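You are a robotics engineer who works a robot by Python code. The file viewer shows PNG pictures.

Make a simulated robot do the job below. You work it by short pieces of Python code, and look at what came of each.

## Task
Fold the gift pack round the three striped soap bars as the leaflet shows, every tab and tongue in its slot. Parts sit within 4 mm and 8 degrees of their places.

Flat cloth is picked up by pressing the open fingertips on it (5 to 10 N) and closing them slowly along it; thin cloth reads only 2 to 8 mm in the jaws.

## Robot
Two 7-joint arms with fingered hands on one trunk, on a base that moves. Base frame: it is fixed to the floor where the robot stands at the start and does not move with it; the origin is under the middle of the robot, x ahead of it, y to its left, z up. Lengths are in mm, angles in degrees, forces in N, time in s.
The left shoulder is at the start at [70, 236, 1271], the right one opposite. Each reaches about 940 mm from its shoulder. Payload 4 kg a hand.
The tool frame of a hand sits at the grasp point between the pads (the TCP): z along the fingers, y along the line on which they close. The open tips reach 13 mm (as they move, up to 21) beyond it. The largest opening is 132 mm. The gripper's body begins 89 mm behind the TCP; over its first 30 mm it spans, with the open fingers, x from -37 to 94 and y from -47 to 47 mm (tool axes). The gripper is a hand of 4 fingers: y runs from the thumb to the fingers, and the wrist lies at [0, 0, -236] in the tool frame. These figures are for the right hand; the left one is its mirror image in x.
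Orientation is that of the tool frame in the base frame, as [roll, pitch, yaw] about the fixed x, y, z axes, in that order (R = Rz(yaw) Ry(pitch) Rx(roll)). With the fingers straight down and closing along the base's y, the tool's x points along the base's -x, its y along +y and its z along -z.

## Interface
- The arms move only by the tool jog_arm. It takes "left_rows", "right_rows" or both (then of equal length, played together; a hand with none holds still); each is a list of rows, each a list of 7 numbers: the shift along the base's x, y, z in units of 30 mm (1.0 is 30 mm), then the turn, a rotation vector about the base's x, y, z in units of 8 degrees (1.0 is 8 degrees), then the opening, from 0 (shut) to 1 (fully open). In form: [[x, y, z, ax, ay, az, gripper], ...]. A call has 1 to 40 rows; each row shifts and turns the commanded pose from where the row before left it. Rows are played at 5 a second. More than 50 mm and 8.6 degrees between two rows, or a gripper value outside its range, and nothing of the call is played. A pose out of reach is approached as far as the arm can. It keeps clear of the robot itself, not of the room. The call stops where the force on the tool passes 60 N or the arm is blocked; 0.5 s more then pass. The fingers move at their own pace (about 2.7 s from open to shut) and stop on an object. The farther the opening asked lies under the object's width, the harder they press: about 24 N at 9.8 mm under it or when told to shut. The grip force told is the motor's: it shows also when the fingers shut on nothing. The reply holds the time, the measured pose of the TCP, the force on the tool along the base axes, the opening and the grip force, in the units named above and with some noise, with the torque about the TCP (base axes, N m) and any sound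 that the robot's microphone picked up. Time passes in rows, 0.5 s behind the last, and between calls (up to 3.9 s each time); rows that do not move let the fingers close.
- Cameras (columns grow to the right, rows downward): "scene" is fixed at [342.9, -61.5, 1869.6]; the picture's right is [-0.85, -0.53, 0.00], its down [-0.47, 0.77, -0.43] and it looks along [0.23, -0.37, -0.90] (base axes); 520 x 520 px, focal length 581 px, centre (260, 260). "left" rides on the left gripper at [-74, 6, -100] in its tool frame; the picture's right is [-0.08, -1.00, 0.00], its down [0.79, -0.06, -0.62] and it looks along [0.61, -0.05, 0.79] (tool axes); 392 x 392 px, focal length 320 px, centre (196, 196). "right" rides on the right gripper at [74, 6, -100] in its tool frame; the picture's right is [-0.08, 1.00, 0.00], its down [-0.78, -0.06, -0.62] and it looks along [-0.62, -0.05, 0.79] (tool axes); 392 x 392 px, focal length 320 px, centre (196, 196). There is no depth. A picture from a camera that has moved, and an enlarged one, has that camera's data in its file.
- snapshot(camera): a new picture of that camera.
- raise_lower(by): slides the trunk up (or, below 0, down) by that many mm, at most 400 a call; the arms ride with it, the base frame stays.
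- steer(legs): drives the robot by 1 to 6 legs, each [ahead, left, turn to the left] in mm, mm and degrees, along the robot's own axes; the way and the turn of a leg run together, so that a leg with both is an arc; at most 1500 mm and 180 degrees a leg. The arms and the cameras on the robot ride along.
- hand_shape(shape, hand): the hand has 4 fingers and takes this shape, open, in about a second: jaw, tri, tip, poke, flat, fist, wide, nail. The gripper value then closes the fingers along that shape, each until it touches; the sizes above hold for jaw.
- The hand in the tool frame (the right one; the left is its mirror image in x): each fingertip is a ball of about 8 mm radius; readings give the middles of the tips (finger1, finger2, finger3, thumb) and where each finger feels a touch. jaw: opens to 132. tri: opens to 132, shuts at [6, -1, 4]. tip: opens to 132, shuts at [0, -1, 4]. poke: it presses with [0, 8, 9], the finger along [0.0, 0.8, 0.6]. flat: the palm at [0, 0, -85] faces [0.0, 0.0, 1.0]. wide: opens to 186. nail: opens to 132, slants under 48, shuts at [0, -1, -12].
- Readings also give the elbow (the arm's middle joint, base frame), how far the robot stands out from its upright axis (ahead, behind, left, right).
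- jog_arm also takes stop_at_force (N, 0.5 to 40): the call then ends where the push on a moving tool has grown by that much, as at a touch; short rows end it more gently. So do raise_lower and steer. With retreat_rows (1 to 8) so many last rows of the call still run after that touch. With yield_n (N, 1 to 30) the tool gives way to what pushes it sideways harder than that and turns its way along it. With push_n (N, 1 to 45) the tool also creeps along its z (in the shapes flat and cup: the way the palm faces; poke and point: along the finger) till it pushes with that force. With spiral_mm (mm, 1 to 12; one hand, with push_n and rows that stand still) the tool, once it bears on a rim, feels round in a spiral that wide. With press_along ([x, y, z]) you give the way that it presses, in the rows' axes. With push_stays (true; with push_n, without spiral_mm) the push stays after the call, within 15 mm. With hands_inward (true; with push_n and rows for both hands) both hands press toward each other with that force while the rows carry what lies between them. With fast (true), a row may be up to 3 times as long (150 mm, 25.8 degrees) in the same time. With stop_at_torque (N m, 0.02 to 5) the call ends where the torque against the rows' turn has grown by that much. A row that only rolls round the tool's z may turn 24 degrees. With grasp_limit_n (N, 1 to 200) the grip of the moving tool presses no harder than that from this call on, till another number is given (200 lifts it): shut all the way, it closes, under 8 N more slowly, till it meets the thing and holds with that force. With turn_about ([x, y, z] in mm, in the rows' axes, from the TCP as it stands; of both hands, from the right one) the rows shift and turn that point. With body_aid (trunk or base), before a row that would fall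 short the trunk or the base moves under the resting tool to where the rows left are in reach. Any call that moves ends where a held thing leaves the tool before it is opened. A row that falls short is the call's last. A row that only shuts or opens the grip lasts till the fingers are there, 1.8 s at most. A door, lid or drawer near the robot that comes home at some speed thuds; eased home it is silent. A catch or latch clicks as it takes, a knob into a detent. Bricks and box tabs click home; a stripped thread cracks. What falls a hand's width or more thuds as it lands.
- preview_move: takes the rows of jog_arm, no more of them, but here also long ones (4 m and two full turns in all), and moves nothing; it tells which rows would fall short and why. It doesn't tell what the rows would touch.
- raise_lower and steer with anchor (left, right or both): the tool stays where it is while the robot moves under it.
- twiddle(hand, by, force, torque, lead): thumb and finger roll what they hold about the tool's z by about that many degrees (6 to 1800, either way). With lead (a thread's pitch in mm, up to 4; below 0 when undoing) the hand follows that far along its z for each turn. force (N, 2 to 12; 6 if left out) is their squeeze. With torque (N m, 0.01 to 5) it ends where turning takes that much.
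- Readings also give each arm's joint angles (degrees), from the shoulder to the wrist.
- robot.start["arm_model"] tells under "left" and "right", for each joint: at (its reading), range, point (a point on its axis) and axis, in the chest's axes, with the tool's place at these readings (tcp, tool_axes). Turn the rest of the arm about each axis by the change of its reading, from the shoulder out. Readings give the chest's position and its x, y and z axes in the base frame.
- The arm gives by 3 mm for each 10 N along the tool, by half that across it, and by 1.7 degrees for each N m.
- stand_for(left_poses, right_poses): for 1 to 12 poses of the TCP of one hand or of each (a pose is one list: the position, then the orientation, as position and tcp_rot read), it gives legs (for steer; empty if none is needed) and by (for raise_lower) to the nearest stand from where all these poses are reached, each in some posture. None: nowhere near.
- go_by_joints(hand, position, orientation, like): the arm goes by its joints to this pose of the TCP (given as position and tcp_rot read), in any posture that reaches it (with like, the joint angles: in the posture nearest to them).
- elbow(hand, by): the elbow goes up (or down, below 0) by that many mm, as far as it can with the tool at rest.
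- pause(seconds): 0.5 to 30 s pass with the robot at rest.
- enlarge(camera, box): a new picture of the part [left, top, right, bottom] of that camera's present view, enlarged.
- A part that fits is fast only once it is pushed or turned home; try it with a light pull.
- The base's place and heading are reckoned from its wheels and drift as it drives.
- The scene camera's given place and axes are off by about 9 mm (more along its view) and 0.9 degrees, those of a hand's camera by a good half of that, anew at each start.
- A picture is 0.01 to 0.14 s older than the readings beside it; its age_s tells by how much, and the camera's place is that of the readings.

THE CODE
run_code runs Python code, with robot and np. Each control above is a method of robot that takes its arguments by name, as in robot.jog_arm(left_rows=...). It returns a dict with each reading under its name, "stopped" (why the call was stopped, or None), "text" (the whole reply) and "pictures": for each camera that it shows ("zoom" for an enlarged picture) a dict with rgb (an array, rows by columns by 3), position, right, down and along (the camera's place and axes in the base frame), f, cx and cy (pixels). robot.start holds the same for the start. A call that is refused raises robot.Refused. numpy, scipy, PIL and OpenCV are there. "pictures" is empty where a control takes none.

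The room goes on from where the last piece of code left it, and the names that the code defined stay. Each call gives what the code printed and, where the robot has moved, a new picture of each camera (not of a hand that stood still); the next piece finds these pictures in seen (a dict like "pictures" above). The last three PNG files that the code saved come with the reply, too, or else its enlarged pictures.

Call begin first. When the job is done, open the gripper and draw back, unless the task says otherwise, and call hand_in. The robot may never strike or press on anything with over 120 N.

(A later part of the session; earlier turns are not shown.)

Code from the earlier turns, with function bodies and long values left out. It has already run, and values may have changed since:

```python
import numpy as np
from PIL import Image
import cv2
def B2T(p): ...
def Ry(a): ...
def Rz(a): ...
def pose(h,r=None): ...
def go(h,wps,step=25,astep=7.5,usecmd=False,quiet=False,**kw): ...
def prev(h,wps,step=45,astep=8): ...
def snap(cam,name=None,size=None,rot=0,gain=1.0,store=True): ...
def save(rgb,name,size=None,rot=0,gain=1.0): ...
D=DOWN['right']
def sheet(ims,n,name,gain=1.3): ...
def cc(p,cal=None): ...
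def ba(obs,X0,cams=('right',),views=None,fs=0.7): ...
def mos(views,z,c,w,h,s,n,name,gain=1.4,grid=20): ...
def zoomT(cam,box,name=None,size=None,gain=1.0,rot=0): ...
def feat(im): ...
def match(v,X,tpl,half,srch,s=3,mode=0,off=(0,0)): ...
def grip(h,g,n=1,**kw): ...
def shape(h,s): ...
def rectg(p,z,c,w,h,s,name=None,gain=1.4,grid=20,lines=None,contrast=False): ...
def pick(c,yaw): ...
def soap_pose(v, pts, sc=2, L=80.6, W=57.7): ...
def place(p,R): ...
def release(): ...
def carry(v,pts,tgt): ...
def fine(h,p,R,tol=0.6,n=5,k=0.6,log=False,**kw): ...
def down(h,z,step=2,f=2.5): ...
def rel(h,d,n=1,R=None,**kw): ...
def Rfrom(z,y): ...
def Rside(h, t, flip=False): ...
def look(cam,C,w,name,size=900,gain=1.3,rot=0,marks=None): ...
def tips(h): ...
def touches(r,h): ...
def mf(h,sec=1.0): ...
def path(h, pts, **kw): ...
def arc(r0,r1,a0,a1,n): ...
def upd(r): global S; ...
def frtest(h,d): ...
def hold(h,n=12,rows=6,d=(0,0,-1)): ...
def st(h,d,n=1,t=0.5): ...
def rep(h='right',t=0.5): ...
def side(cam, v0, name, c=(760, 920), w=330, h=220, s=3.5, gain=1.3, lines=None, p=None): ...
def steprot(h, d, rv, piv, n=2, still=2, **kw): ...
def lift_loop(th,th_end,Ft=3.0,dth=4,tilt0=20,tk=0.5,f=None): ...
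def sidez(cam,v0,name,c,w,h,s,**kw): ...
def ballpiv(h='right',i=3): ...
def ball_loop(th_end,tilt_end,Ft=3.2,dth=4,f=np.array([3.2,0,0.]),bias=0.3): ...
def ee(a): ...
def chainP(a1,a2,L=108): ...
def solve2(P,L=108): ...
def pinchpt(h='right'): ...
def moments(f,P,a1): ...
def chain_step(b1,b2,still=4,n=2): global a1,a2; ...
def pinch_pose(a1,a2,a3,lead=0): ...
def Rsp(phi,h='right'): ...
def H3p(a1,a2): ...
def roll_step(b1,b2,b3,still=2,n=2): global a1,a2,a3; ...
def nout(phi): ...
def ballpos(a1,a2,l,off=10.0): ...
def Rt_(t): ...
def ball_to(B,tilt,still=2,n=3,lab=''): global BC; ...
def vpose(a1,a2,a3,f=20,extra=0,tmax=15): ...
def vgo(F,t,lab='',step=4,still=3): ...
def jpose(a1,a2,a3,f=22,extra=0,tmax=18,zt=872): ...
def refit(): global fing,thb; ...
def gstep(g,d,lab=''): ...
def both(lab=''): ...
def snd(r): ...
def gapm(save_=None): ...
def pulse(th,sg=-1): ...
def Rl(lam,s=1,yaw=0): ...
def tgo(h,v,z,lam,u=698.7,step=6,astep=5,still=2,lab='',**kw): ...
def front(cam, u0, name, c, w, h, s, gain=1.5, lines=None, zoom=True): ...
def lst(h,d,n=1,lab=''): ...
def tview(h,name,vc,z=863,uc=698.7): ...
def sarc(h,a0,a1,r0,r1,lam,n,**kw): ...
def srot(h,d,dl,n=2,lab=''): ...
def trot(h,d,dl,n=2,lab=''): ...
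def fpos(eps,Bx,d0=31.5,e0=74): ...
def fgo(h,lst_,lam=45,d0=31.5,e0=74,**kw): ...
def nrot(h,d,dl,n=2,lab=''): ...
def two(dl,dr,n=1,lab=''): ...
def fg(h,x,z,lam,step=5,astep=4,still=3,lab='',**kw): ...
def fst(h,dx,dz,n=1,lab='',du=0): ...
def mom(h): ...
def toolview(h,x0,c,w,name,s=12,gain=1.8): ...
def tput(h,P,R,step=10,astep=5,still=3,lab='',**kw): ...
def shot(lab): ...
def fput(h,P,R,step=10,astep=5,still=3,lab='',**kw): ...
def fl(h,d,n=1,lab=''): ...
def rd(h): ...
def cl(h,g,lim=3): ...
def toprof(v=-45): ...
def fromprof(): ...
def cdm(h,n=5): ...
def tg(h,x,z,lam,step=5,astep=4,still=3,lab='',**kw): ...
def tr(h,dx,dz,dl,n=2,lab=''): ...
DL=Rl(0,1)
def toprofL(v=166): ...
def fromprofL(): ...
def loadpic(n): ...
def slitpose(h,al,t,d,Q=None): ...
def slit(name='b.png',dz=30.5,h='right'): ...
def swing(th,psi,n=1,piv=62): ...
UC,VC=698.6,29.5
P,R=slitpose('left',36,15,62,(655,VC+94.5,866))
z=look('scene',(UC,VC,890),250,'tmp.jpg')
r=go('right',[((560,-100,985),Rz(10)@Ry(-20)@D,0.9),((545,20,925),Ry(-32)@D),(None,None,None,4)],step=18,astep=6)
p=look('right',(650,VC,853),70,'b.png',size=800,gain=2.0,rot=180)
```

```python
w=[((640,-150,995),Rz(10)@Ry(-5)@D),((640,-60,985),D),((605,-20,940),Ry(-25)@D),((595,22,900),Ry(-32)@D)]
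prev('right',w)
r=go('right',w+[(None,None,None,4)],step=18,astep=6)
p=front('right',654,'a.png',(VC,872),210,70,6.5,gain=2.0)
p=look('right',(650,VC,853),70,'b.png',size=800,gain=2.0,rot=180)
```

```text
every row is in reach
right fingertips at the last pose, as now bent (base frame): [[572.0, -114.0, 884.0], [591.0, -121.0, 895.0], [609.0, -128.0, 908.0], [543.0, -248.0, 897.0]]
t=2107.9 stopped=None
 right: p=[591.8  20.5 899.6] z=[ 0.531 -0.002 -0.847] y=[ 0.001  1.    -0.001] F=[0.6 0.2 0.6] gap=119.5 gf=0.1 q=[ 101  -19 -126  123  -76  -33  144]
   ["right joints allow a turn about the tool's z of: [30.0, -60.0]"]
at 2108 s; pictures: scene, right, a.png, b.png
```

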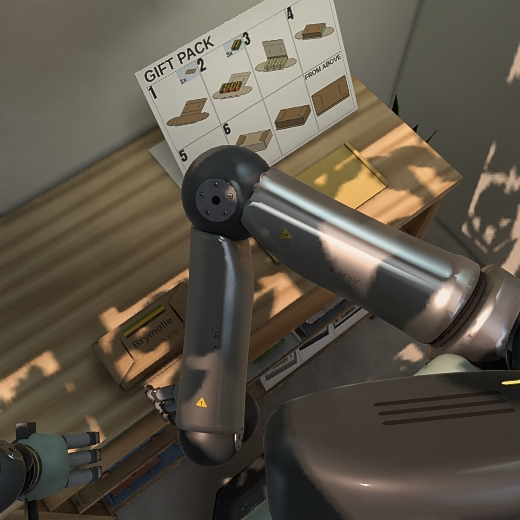

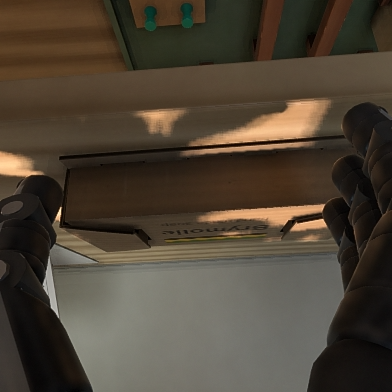

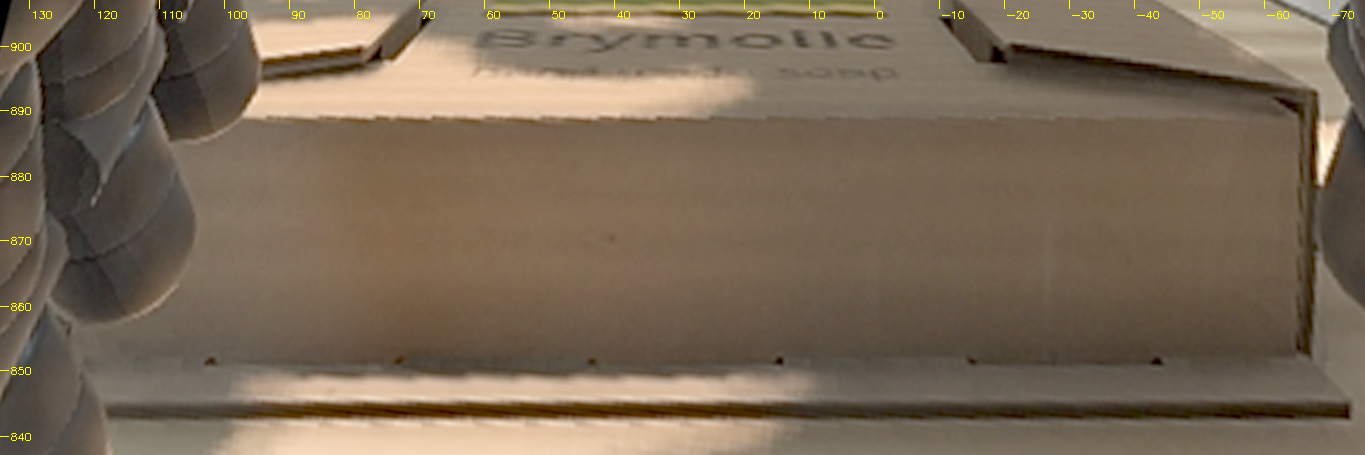

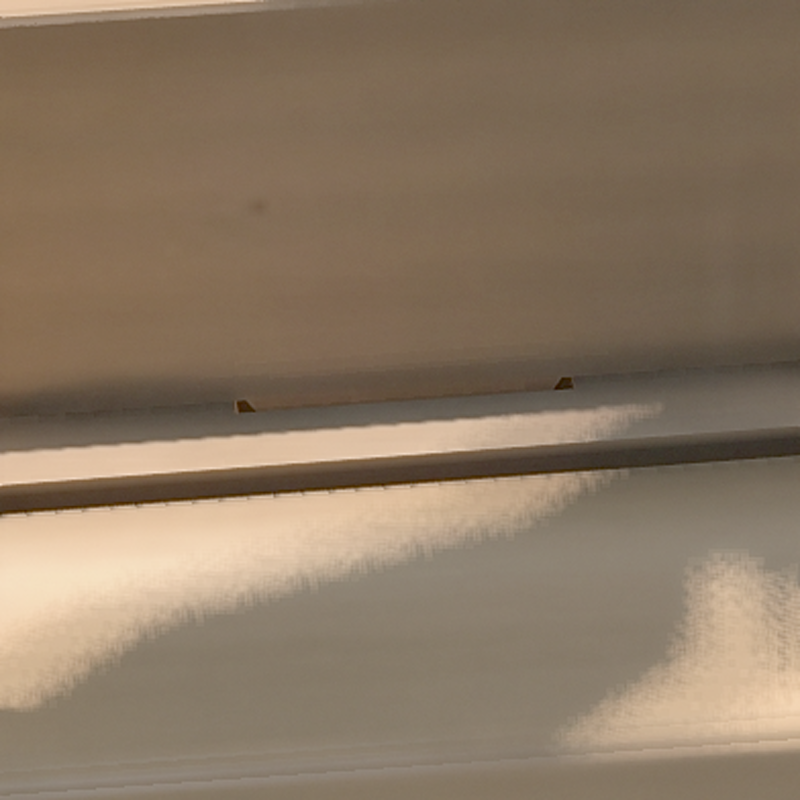

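```python
a=[]
for v in (VC+54,VC-54):
    look('right',(686,v,892),36,'tmp.jpg',size=600,gain=2.2,rot=180);a.append(np.array(Image.open('tmp.jpg')))
Image.fromarray(np.hstack(a)).save('b.png')
r=go('right',[((605,-20,940),Ry(-25)@D),((640,-60,990),D),((650,-200,1030),D),((650,-330,1060),D),(None,None,None,2)],step=18,astep=6)
r=grip('left',0.9,1)
r=upd(robot.pause(seconds=30));print(snd(r))
z=look('scene',(UC,VC,890),250,'tmp.jpg');rectg(z,893.5,(UC,VC),230,130,6,'a.png',gain=2.0,grid=10)
s0=robot.start['pictures']['scene']['rgb'];s1=robot.snapshot(camera='scene')['pictures']['scene']['rgb']
Image.fromarray(cv2.resize(np.hstack([s0,s1]),None,fx=1.5,fy=1.5,interpolation=cv2.INTER_CUBIC)).save('c.png')
print(tips('left').round(0),tips('right').round(0))
```

```text
t=2114.6 stopped=None
 right: p=[ 649.3 -330.9 1058.2] z=[-0.002  0.002 -1.   ] y=[0.005 1.    0.002] F=[-0.3 -0.1  0.3] gap=119.5 gf=0.1 q=[ 133   59 -131  122  -76   15   58]
   ["right joints allow a turn about the tool's z of: [110.0, -230.0]"]
[]
[[ 530.  195.  993.]
 [ 550.  184.  997.]
 [ 570.  173. 1001.]
 [ 617.  303.  999.]] [[ 626. -263. 1053.]
 [ 650. -264. 1052.]
 [ 673. -264. 1052.]
 [ 649. -399. 1053.]]
at 2146 s; pictures: scene, right, left, b.png, a.png, c.png
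```

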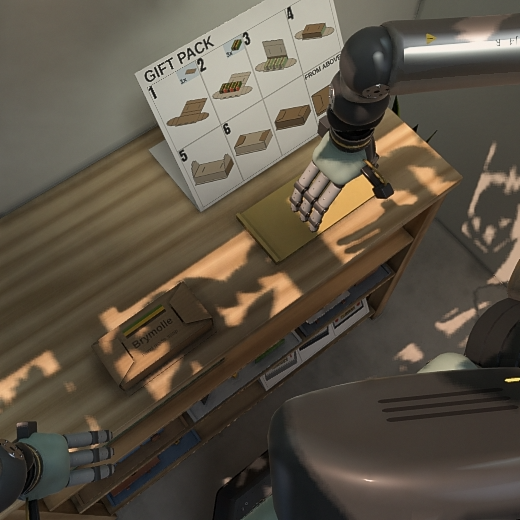

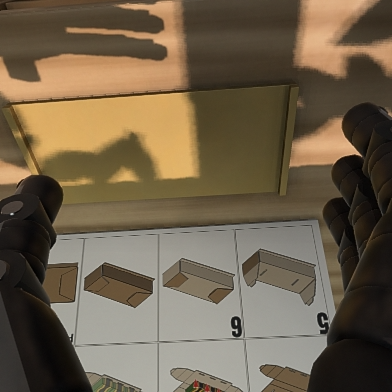

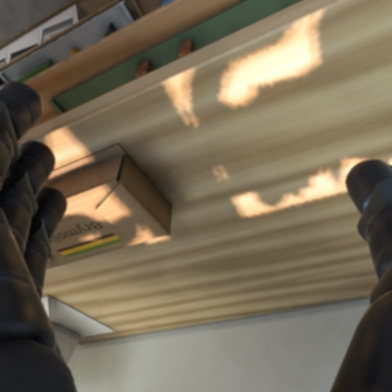

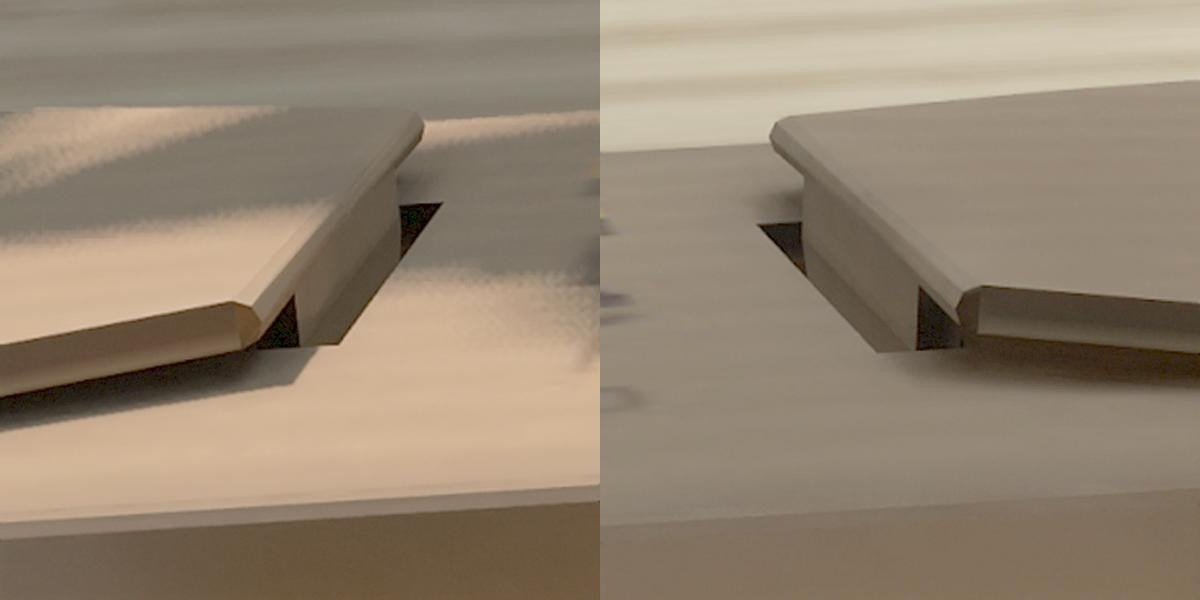

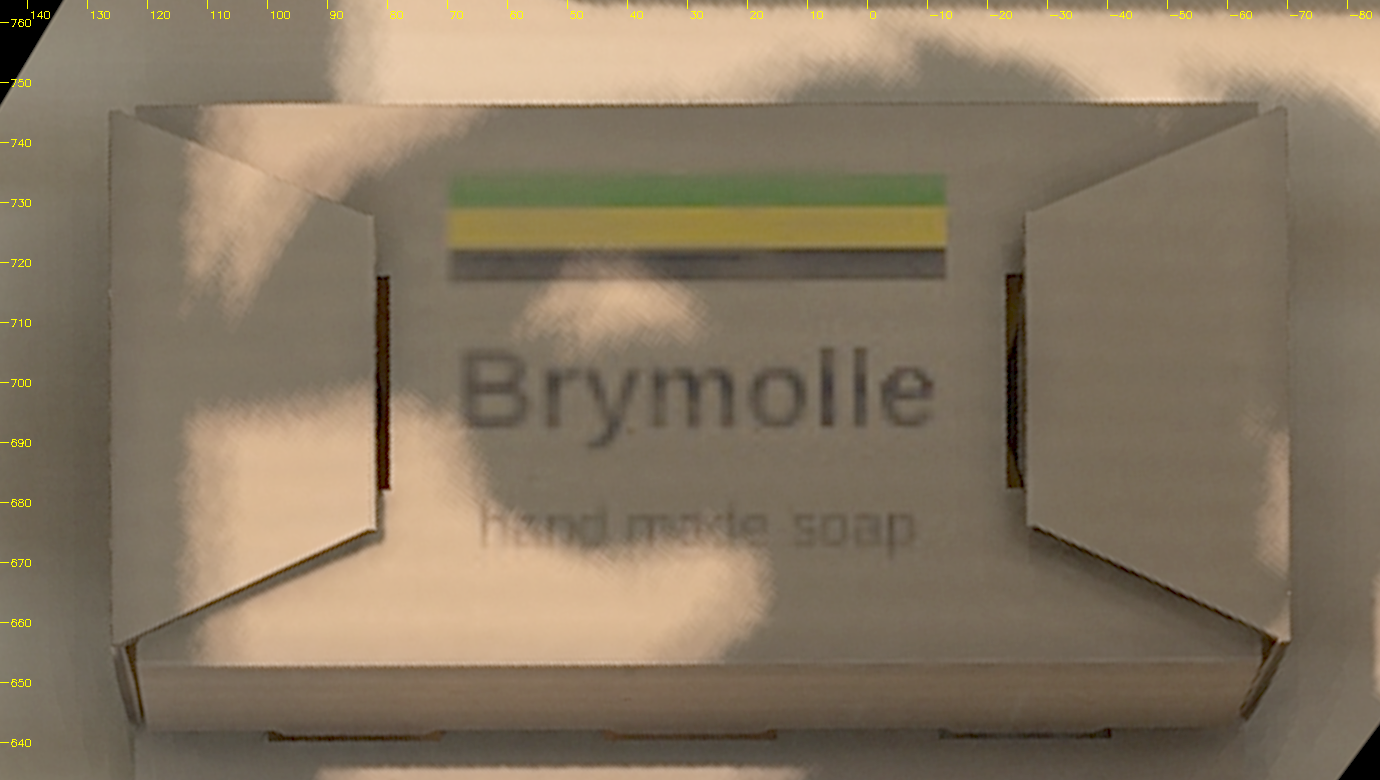

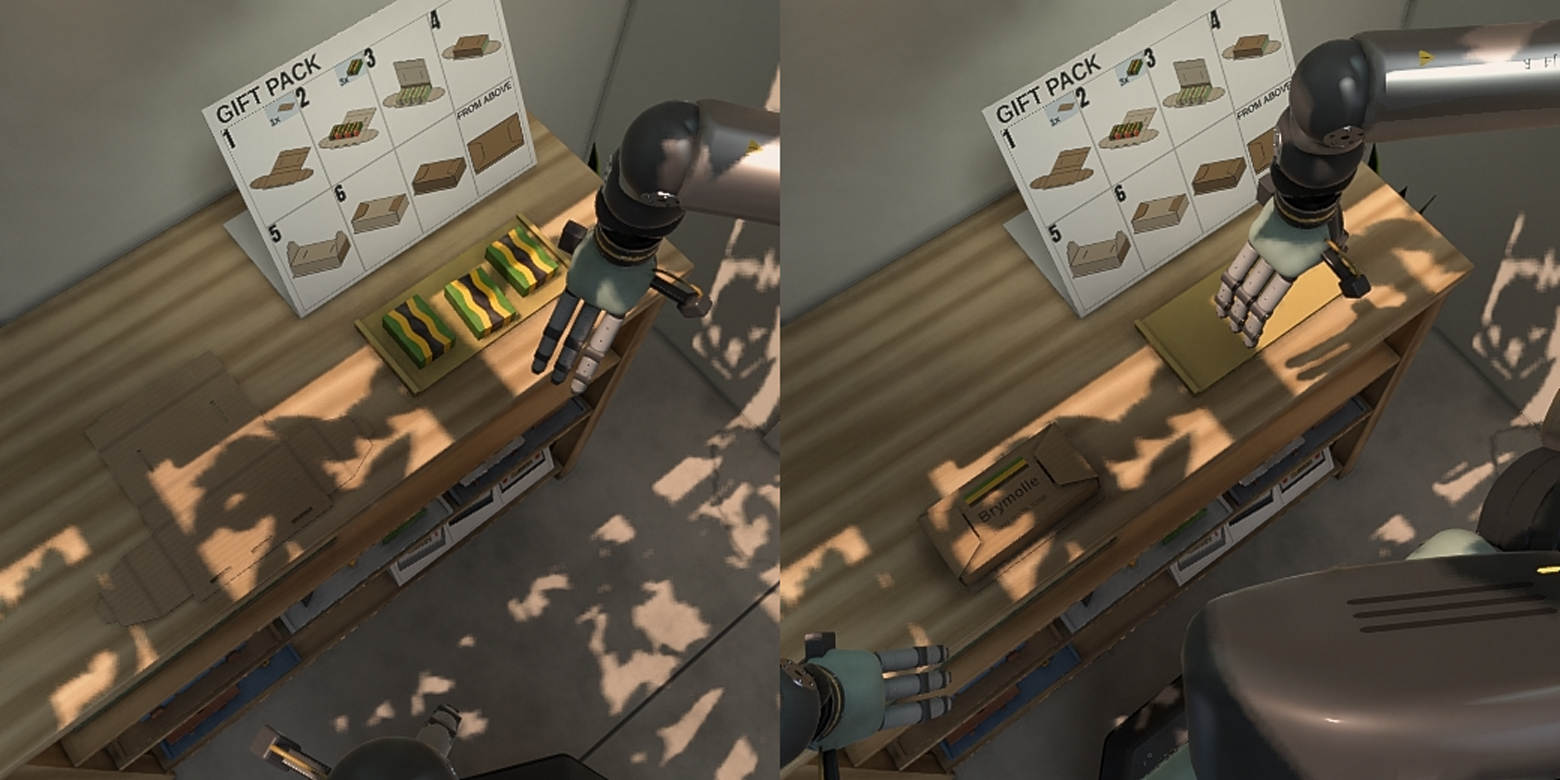

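Request:
hand_in()

```text
Handed in.
```

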